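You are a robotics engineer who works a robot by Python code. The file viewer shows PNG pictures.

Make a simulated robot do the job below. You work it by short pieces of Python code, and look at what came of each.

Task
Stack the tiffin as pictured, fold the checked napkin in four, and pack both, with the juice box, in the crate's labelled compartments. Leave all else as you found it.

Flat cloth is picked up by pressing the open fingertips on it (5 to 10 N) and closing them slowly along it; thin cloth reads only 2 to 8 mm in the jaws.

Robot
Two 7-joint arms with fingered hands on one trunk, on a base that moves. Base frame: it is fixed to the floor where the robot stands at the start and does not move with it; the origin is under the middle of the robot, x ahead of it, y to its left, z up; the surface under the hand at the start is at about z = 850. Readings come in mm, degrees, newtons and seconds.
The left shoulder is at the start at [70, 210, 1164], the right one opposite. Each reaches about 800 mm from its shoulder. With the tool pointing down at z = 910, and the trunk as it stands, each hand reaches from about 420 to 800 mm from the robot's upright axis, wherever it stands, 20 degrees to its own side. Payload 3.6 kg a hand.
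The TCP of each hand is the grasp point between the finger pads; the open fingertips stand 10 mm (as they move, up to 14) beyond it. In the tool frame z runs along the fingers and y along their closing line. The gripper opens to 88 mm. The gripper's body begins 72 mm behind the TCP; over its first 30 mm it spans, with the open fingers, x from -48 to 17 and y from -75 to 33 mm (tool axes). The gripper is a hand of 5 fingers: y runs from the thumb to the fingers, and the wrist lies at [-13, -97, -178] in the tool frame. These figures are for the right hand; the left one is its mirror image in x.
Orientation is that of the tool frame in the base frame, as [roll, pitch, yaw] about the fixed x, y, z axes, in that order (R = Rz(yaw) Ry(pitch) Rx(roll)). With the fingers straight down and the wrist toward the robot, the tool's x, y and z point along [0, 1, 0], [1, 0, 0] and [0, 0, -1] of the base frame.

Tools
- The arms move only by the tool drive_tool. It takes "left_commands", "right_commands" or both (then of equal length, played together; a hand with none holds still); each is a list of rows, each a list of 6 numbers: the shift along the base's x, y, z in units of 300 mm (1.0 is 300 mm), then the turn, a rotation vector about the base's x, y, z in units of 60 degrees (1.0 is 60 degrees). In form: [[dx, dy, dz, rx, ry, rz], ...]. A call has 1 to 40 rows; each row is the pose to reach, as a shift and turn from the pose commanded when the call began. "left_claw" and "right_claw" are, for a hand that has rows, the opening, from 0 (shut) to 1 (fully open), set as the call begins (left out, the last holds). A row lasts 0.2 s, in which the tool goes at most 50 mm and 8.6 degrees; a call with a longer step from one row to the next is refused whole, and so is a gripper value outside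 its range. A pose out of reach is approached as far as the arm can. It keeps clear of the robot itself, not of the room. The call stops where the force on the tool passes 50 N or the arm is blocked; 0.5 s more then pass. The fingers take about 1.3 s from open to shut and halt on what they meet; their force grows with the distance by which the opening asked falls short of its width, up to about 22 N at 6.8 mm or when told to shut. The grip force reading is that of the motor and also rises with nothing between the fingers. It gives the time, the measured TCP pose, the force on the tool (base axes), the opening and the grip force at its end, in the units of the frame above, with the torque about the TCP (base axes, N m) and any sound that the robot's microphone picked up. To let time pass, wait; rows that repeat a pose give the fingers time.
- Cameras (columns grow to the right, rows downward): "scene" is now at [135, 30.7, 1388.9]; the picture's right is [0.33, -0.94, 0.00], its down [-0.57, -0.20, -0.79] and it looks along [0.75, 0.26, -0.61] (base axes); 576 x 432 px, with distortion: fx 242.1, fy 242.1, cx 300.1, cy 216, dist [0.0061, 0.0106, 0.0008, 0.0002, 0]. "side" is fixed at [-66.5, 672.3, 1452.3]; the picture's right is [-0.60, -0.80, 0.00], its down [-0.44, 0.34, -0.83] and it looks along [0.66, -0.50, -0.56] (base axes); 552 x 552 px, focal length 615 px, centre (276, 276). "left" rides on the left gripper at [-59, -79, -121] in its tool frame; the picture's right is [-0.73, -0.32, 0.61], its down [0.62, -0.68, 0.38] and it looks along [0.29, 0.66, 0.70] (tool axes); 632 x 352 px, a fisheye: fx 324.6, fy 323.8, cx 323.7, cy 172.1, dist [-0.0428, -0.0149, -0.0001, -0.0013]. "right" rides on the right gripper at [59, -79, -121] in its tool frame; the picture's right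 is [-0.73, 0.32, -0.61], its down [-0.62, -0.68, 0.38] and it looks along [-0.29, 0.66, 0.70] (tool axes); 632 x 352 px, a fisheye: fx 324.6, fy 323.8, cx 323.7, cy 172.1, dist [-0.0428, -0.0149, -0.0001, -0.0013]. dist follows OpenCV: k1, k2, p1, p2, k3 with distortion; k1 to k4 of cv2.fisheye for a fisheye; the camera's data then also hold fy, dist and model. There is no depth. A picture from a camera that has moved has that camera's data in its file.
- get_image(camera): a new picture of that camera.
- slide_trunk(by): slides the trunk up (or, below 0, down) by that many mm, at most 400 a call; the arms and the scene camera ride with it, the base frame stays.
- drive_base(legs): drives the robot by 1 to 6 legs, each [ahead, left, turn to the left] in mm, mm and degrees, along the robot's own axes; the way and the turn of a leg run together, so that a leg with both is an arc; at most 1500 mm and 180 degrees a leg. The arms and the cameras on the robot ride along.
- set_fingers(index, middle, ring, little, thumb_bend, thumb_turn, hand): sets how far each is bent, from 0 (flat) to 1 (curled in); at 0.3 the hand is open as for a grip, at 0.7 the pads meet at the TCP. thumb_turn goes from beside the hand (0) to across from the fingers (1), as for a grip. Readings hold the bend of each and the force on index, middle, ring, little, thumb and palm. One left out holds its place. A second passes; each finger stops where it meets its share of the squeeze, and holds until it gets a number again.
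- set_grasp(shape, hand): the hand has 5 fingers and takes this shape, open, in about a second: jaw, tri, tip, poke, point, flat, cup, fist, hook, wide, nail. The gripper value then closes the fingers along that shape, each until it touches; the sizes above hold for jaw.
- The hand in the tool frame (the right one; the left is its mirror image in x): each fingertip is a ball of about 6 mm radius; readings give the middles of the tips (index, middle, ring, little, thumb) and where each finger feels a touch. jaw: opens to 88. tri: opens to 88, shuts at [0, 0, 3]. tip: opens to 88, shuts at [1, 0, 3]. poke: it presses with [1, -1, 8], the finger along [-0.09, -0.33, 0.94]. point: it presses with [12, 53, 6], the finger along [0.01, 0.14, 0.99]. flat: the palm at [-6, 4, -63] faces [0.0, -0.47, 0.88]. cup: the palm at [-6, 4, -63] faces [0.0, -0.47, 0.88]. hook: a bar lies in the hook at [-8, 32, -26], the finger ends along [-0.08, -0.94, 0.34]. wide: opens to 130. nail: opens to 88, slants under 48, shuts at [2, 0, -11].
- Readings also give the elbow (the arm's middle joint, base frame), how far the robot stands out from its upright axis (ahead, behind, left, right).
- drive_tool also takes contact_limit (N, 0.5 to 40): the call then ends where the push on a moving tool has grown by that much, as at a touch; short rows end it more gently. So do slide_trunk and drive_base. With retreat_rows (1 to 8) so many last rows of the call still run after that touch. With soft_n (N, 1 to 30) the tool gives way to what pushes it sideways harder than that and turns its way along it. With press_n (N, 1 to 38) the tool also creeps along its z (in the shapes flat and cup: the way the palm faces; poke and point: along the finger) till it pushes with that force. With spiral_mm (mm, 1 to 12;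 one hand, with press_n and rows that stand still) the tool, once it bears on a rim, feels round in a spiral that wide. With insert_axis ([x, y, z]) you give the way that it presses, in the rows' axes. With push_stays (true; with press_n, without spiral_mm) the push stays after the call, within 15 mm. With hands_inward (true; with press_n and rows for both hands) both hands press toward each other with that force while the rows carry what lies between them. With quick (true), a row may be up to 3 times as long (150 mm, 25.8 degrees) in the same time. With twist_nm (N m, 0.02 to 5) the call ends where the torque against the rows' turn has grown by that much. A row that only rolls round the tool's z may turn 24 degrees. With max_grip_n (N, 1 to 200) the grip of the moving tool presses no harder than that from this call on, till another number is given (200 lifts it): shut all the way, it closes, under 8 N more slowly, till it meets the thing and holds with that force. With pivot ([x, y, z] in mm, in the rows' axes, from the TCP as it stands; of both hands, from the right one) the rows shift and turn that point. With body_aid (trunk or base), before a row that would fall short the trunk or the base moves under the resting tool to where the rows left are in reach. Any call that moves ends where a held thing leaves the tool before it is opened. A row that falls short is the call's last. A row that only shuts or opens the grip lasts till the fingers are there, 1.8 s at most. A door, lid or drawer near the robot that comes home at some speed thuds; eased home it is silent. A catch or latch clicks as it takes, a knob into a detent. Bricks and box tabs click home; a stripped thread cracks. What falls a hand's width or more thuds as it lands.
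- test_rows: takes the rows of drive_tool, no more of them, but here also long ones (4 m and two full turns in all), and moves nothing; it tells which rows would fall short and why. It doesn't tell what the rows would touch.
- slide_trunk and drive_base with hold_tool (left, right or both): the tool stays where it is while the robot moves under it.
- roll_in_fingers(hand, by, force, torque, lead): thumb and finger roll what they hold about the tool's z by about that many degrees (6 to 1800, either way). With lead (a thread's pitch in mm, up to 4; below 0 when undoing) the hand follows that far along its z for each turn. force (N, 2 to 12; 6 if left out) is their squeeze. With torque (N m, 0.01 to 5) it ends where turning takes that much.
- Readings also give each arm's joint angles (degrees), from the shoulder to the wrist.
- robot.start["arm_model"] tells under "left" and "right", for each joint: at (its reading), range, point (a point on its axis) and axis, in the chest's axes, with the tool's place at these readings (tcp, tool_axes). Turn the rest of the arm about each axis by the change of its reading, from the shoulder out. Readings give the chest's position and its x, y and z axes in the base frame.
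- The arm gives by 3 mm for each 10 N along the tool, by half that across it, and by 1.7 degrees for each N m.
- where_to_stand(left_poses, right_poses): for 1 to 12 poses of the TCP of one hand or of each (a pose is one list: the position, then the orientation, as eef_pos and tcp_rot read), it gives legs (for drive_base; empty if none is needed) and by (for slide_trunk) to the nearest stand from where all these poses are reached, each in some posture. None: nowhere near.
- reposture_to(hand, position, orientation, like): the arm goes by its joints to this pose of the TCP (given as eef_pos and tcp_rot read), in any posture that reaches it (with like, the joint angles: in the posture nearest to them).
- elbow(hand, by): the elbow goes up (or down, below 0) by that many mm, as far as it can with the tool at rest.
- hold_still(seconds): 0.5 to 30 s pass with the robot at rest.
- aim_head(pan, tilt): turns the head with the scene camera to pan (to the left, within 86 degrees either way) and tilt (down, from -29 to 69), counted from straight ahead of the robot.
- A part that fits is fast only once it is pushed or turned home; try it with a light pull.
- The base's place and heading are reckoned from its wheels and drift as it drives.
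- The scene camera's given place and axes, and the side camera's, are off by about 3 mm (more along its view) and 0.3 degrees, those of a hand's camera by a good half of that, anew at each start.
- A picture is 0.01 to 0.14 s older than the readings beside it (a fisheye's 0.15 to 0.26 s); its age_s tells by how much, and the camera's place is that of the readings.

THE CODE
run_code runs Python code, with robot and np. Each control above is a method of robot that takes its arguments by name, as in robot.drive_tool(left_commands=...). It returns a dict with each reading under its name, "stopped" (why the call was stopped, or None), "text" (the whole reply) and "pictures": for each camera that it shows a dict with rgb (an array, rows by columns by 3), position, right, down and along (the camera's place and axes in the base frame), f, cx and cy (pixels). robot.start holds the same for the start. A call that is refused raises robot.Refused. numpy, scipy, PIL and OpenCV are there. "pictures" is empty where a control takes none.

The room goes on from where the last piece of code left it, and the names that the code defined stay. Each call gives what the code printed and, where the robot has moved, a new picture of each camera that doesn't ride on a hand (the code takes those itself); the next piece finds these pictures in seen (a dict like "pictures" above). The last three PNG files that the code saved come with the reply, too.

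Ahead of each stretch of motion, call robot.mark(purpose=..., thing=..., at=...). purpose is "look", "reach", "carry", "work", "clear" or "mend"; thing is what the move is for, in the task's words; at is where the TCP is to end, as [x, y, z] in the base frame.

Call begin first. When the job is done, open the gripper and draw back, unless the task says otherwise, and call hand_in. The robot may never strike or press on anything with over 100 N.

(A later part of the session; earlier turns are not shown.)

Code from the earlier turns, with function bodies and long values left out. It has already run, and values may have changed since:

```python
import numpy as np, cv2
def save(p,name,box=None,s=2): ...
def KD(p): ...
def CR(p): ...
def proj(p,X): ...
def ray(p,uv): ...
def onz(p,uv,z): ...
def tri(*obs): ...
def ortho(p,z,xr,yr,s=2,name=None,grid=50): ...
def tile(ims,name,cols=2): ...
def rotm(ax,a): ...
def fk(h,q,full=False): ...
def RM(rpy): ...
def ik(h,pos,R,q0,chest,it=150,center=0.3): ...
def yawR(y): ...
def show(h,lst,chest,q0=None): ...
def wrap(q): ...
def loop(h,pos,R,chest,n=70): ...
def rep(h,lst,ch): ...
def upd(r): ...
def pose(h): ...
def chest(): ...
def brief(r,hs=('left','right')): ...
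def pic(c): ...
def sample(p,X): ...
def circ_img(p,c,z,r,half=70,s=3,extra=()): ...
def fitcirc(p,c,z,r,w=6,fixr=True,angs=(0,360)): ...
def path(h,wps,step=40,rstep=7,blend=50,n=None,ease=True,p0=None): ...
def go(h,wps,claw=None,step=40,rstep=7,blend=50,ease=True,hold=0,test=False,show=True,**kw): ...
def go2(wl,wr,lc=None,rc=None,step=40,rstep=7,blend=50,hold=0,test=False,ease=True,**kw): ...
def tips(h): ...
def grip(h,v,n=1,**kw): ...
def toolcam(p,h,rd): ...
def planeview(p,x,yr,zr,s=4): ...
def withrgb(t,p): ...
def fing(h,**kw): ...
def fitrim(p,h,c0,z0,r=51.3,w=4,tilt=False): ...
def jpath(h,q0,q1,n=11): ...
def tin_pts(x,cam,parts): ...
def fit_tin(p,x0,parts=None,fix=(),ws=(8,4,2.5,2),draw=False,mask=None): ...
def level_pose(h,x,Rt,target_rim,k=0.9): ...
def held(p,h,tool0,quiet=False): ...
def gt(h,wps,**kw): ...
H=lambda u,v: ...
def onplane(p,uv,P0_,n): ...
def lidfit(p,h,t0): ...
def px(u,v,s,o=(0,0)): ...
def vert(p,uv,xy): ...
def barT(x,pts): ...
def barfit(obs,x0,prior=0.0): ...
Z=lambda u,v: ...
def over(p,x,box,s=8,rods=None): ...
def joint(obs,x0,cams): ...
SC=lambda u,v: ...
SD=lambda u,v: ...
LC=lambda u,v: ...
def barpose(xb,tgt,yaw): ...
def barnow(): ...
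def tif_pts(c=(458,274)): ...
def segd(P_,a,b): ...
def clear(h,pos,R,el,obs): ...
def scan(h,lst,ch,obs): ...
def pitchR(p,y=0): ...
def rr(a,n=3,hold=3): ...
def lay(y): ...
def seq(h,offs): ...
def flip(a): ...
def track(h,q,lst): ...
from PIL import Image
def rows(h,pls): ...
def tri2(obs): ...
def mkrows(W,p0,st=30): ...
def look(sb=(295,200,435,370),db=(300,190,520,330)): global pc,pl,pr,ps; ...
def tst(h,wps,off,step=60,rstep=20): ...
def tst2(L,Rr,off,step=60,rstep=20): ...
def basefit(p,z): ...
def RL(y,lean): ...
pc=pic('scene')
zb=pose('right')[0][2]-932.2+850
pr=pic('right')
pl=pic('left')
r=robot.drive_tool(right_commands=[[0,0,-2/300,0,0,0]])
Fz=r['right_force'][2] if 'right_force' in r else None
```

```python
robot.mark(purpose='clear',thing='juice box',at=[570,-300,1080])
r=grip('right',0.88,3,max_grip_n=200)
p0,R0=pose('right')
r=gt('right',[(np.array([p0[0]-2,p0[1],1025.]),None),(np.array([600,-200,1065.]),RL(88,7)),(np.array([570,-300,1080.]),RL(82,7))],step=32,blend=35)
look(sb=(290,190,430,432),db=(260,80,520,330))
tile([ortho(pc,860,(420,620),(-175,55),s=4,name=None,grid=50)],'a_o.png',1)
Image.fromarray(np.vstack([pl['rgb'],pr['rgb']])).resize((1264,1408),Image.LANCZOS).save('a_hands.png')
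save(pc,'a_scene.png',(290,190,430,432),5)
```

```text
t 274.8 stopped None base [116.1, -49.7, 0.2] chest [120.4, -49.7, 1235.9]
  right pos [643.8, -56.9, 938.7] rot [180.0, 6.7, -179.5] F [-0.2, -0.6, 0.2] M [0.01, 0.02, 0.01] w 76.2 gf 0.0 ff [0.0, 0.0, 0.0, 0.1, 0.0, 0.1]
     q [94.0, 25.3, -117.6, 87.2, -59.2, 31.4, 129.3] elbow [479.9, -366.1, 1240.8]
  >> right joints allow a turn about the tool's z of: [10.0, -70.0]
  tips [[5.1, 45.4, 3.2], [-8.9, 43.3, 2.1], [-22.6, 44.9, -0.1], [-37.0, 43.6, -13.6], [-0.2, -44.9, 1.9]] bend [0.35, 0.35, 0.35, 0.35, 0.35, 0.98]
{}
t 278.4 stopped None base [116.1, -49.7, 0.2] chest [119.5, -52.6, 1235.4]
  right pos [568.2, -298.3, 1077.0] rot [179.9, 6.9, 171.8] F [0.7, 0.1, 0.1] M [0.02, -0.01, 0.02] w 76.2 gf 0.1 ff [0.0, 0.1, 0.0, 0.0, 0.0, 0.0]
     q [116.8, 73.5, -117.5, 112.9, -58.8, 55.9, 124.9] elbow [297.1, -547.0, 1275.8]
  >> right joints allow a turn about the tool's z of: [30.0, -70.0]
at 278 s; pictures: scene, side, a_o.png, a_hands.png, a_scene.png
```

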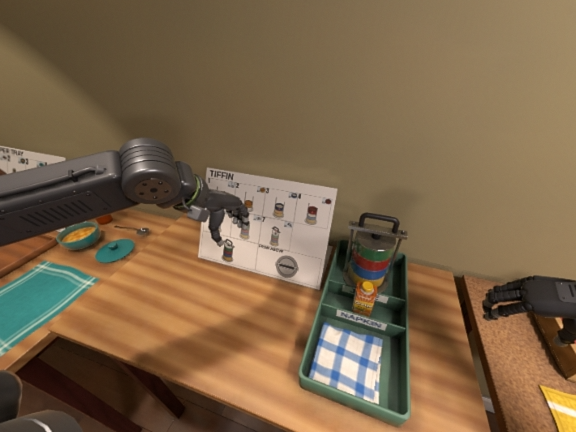

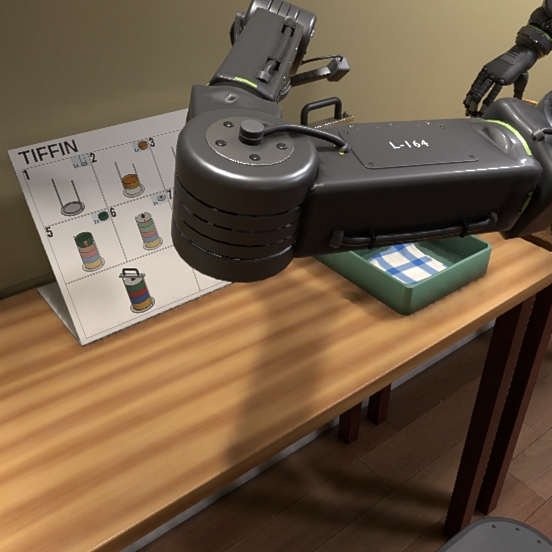

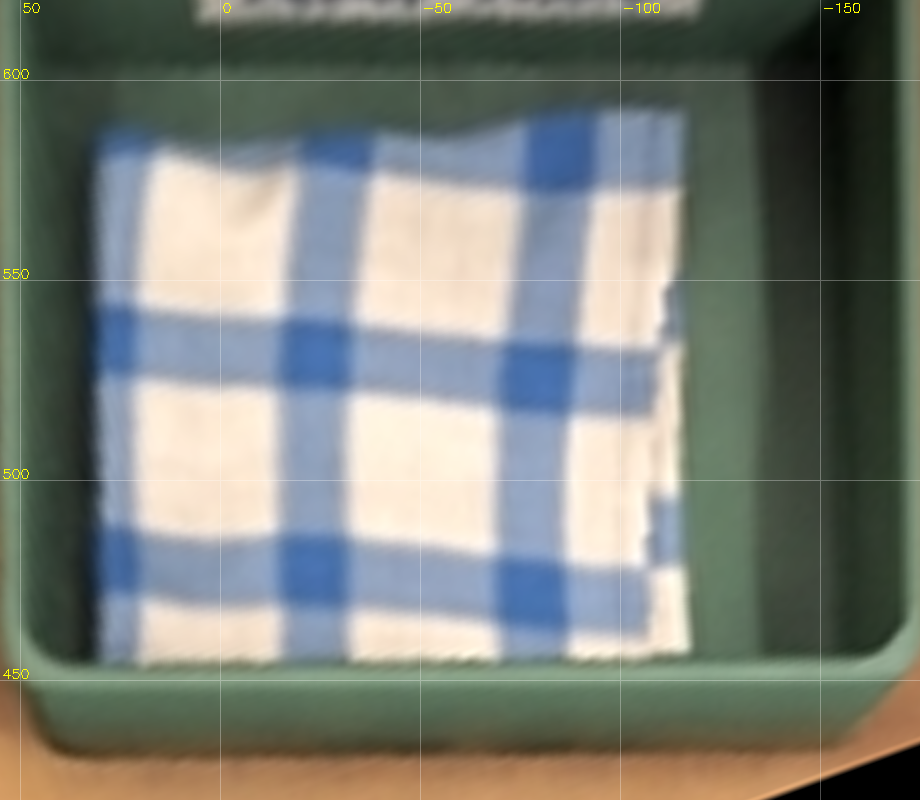

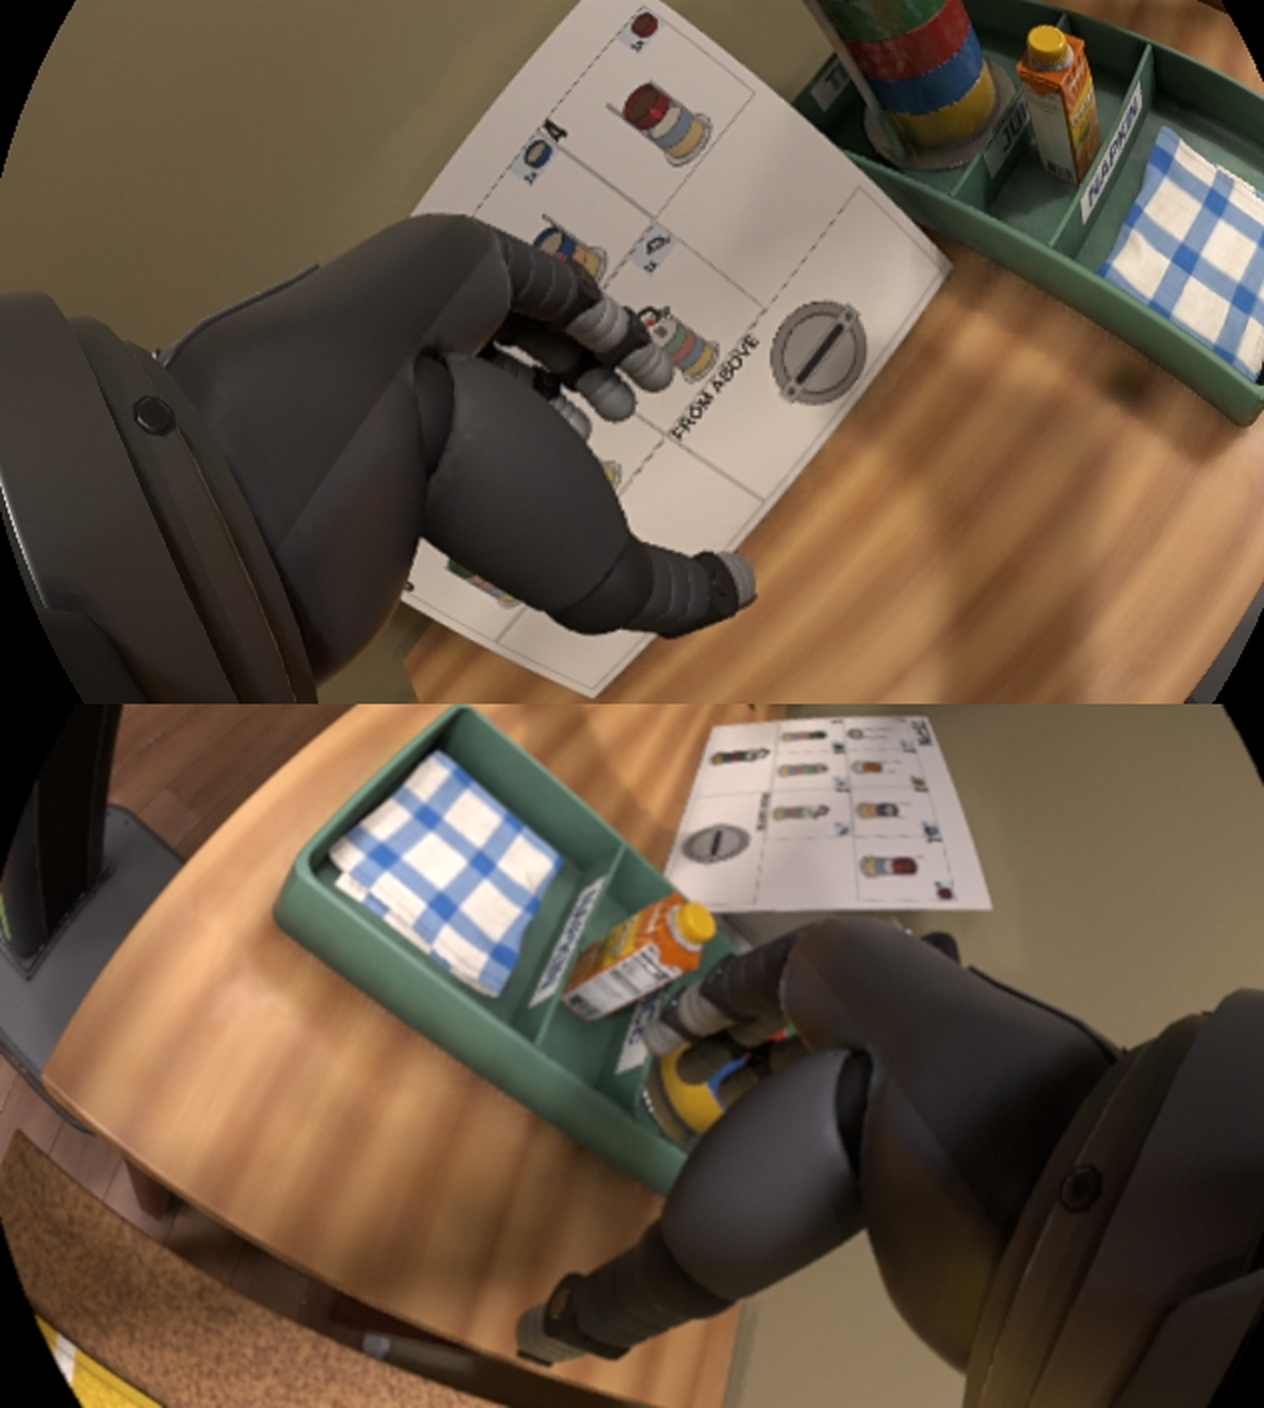

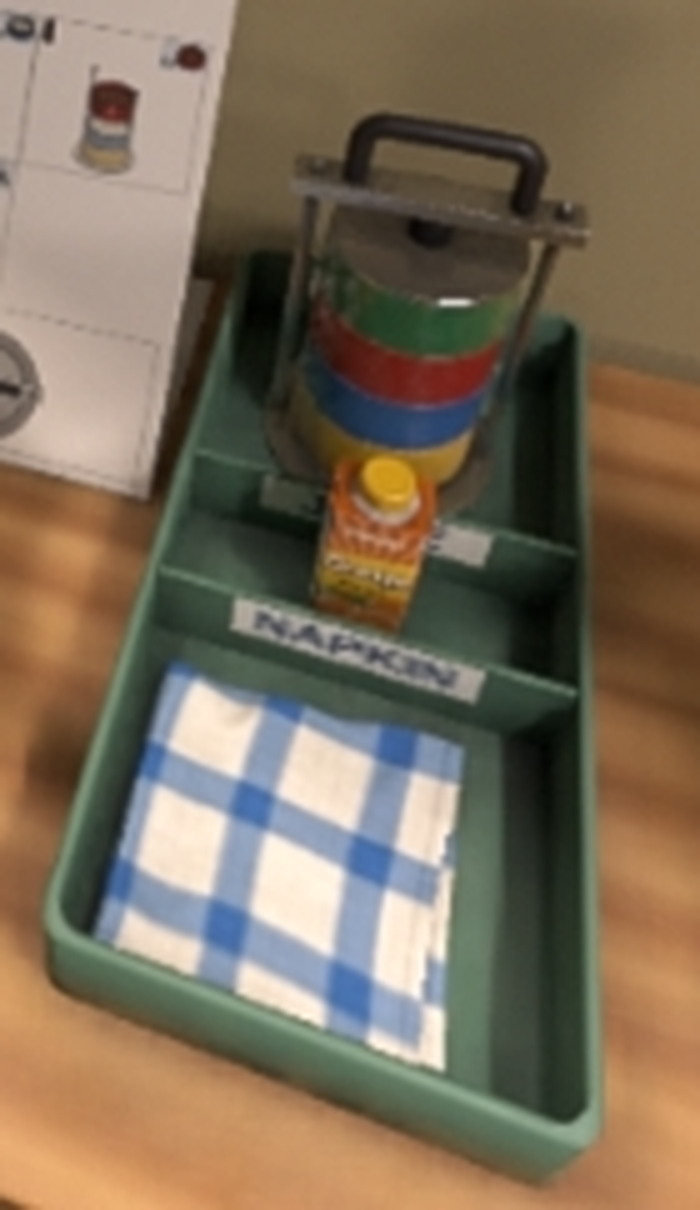

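```python
p0=robot.start['pictures']
ps=pic('side'); pc=pic('scene')
a=np.hstack([p0['side']['rgb'],ps['rgb']]); Image.fromarray(a).save('a_cmp.png')
b=np.hstack([p0['scene']['rgb'],pc['rgb']]); Image.fromarray(b).save('a_cmp2.png')
c=np.hstack([p0['side']['rgb'][220:330,340:510],ps['rgb'][220:330,340:510]]); Image.fromarray(c).resize((340*4,110*4),Image.LANCZOS).save('a_cmp3.png')
```

```text
at 278 s; pictures: a_cmp.png, a_cmp2.png, a_cmp3.png
```

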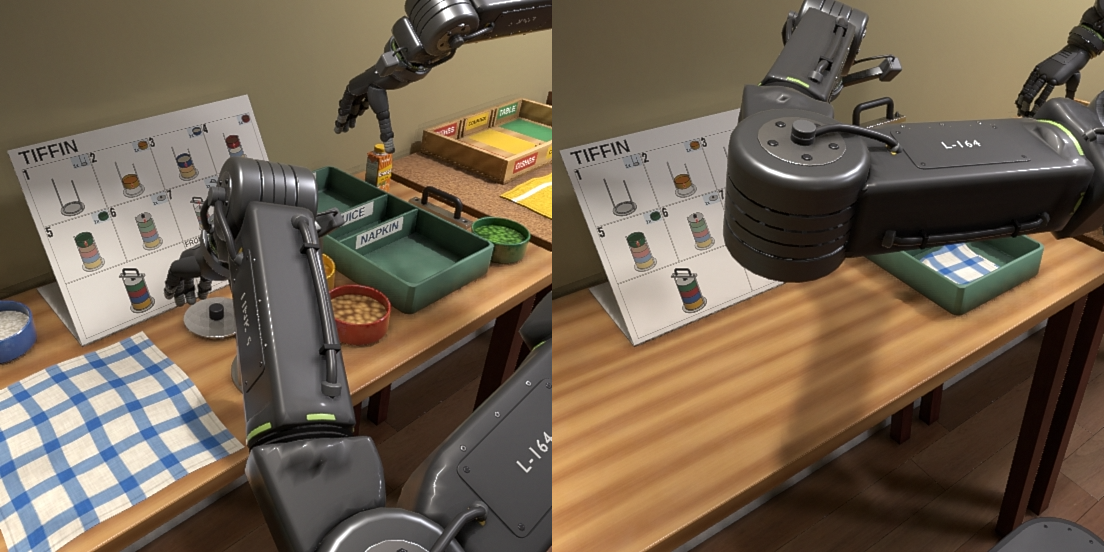

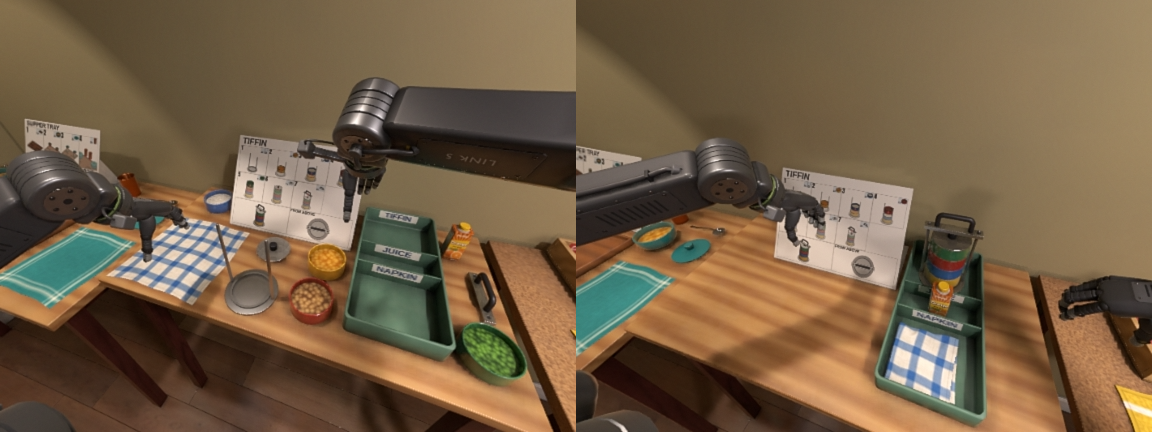

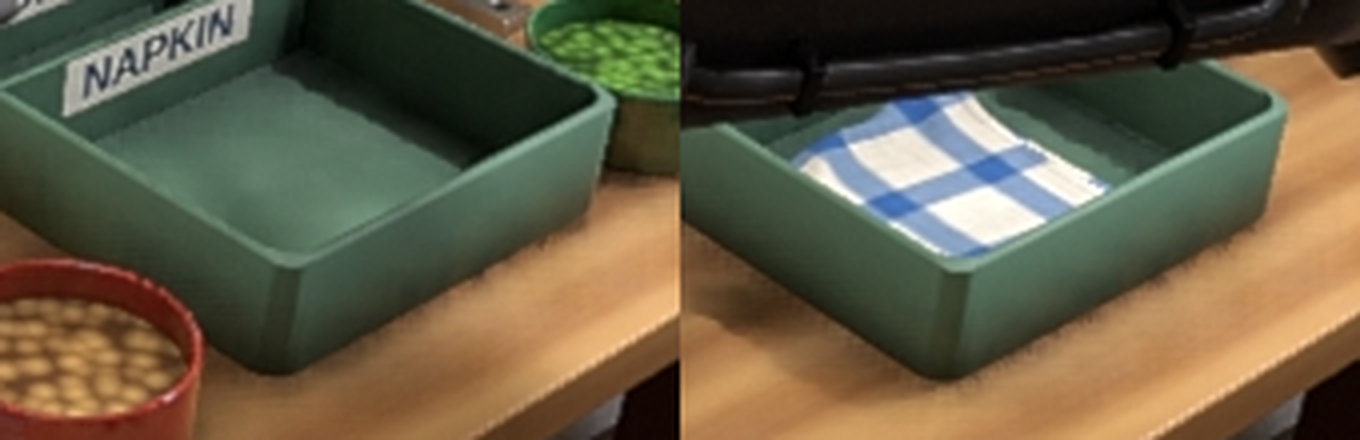

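Request:
hand_in()

```text
Handed in.
```

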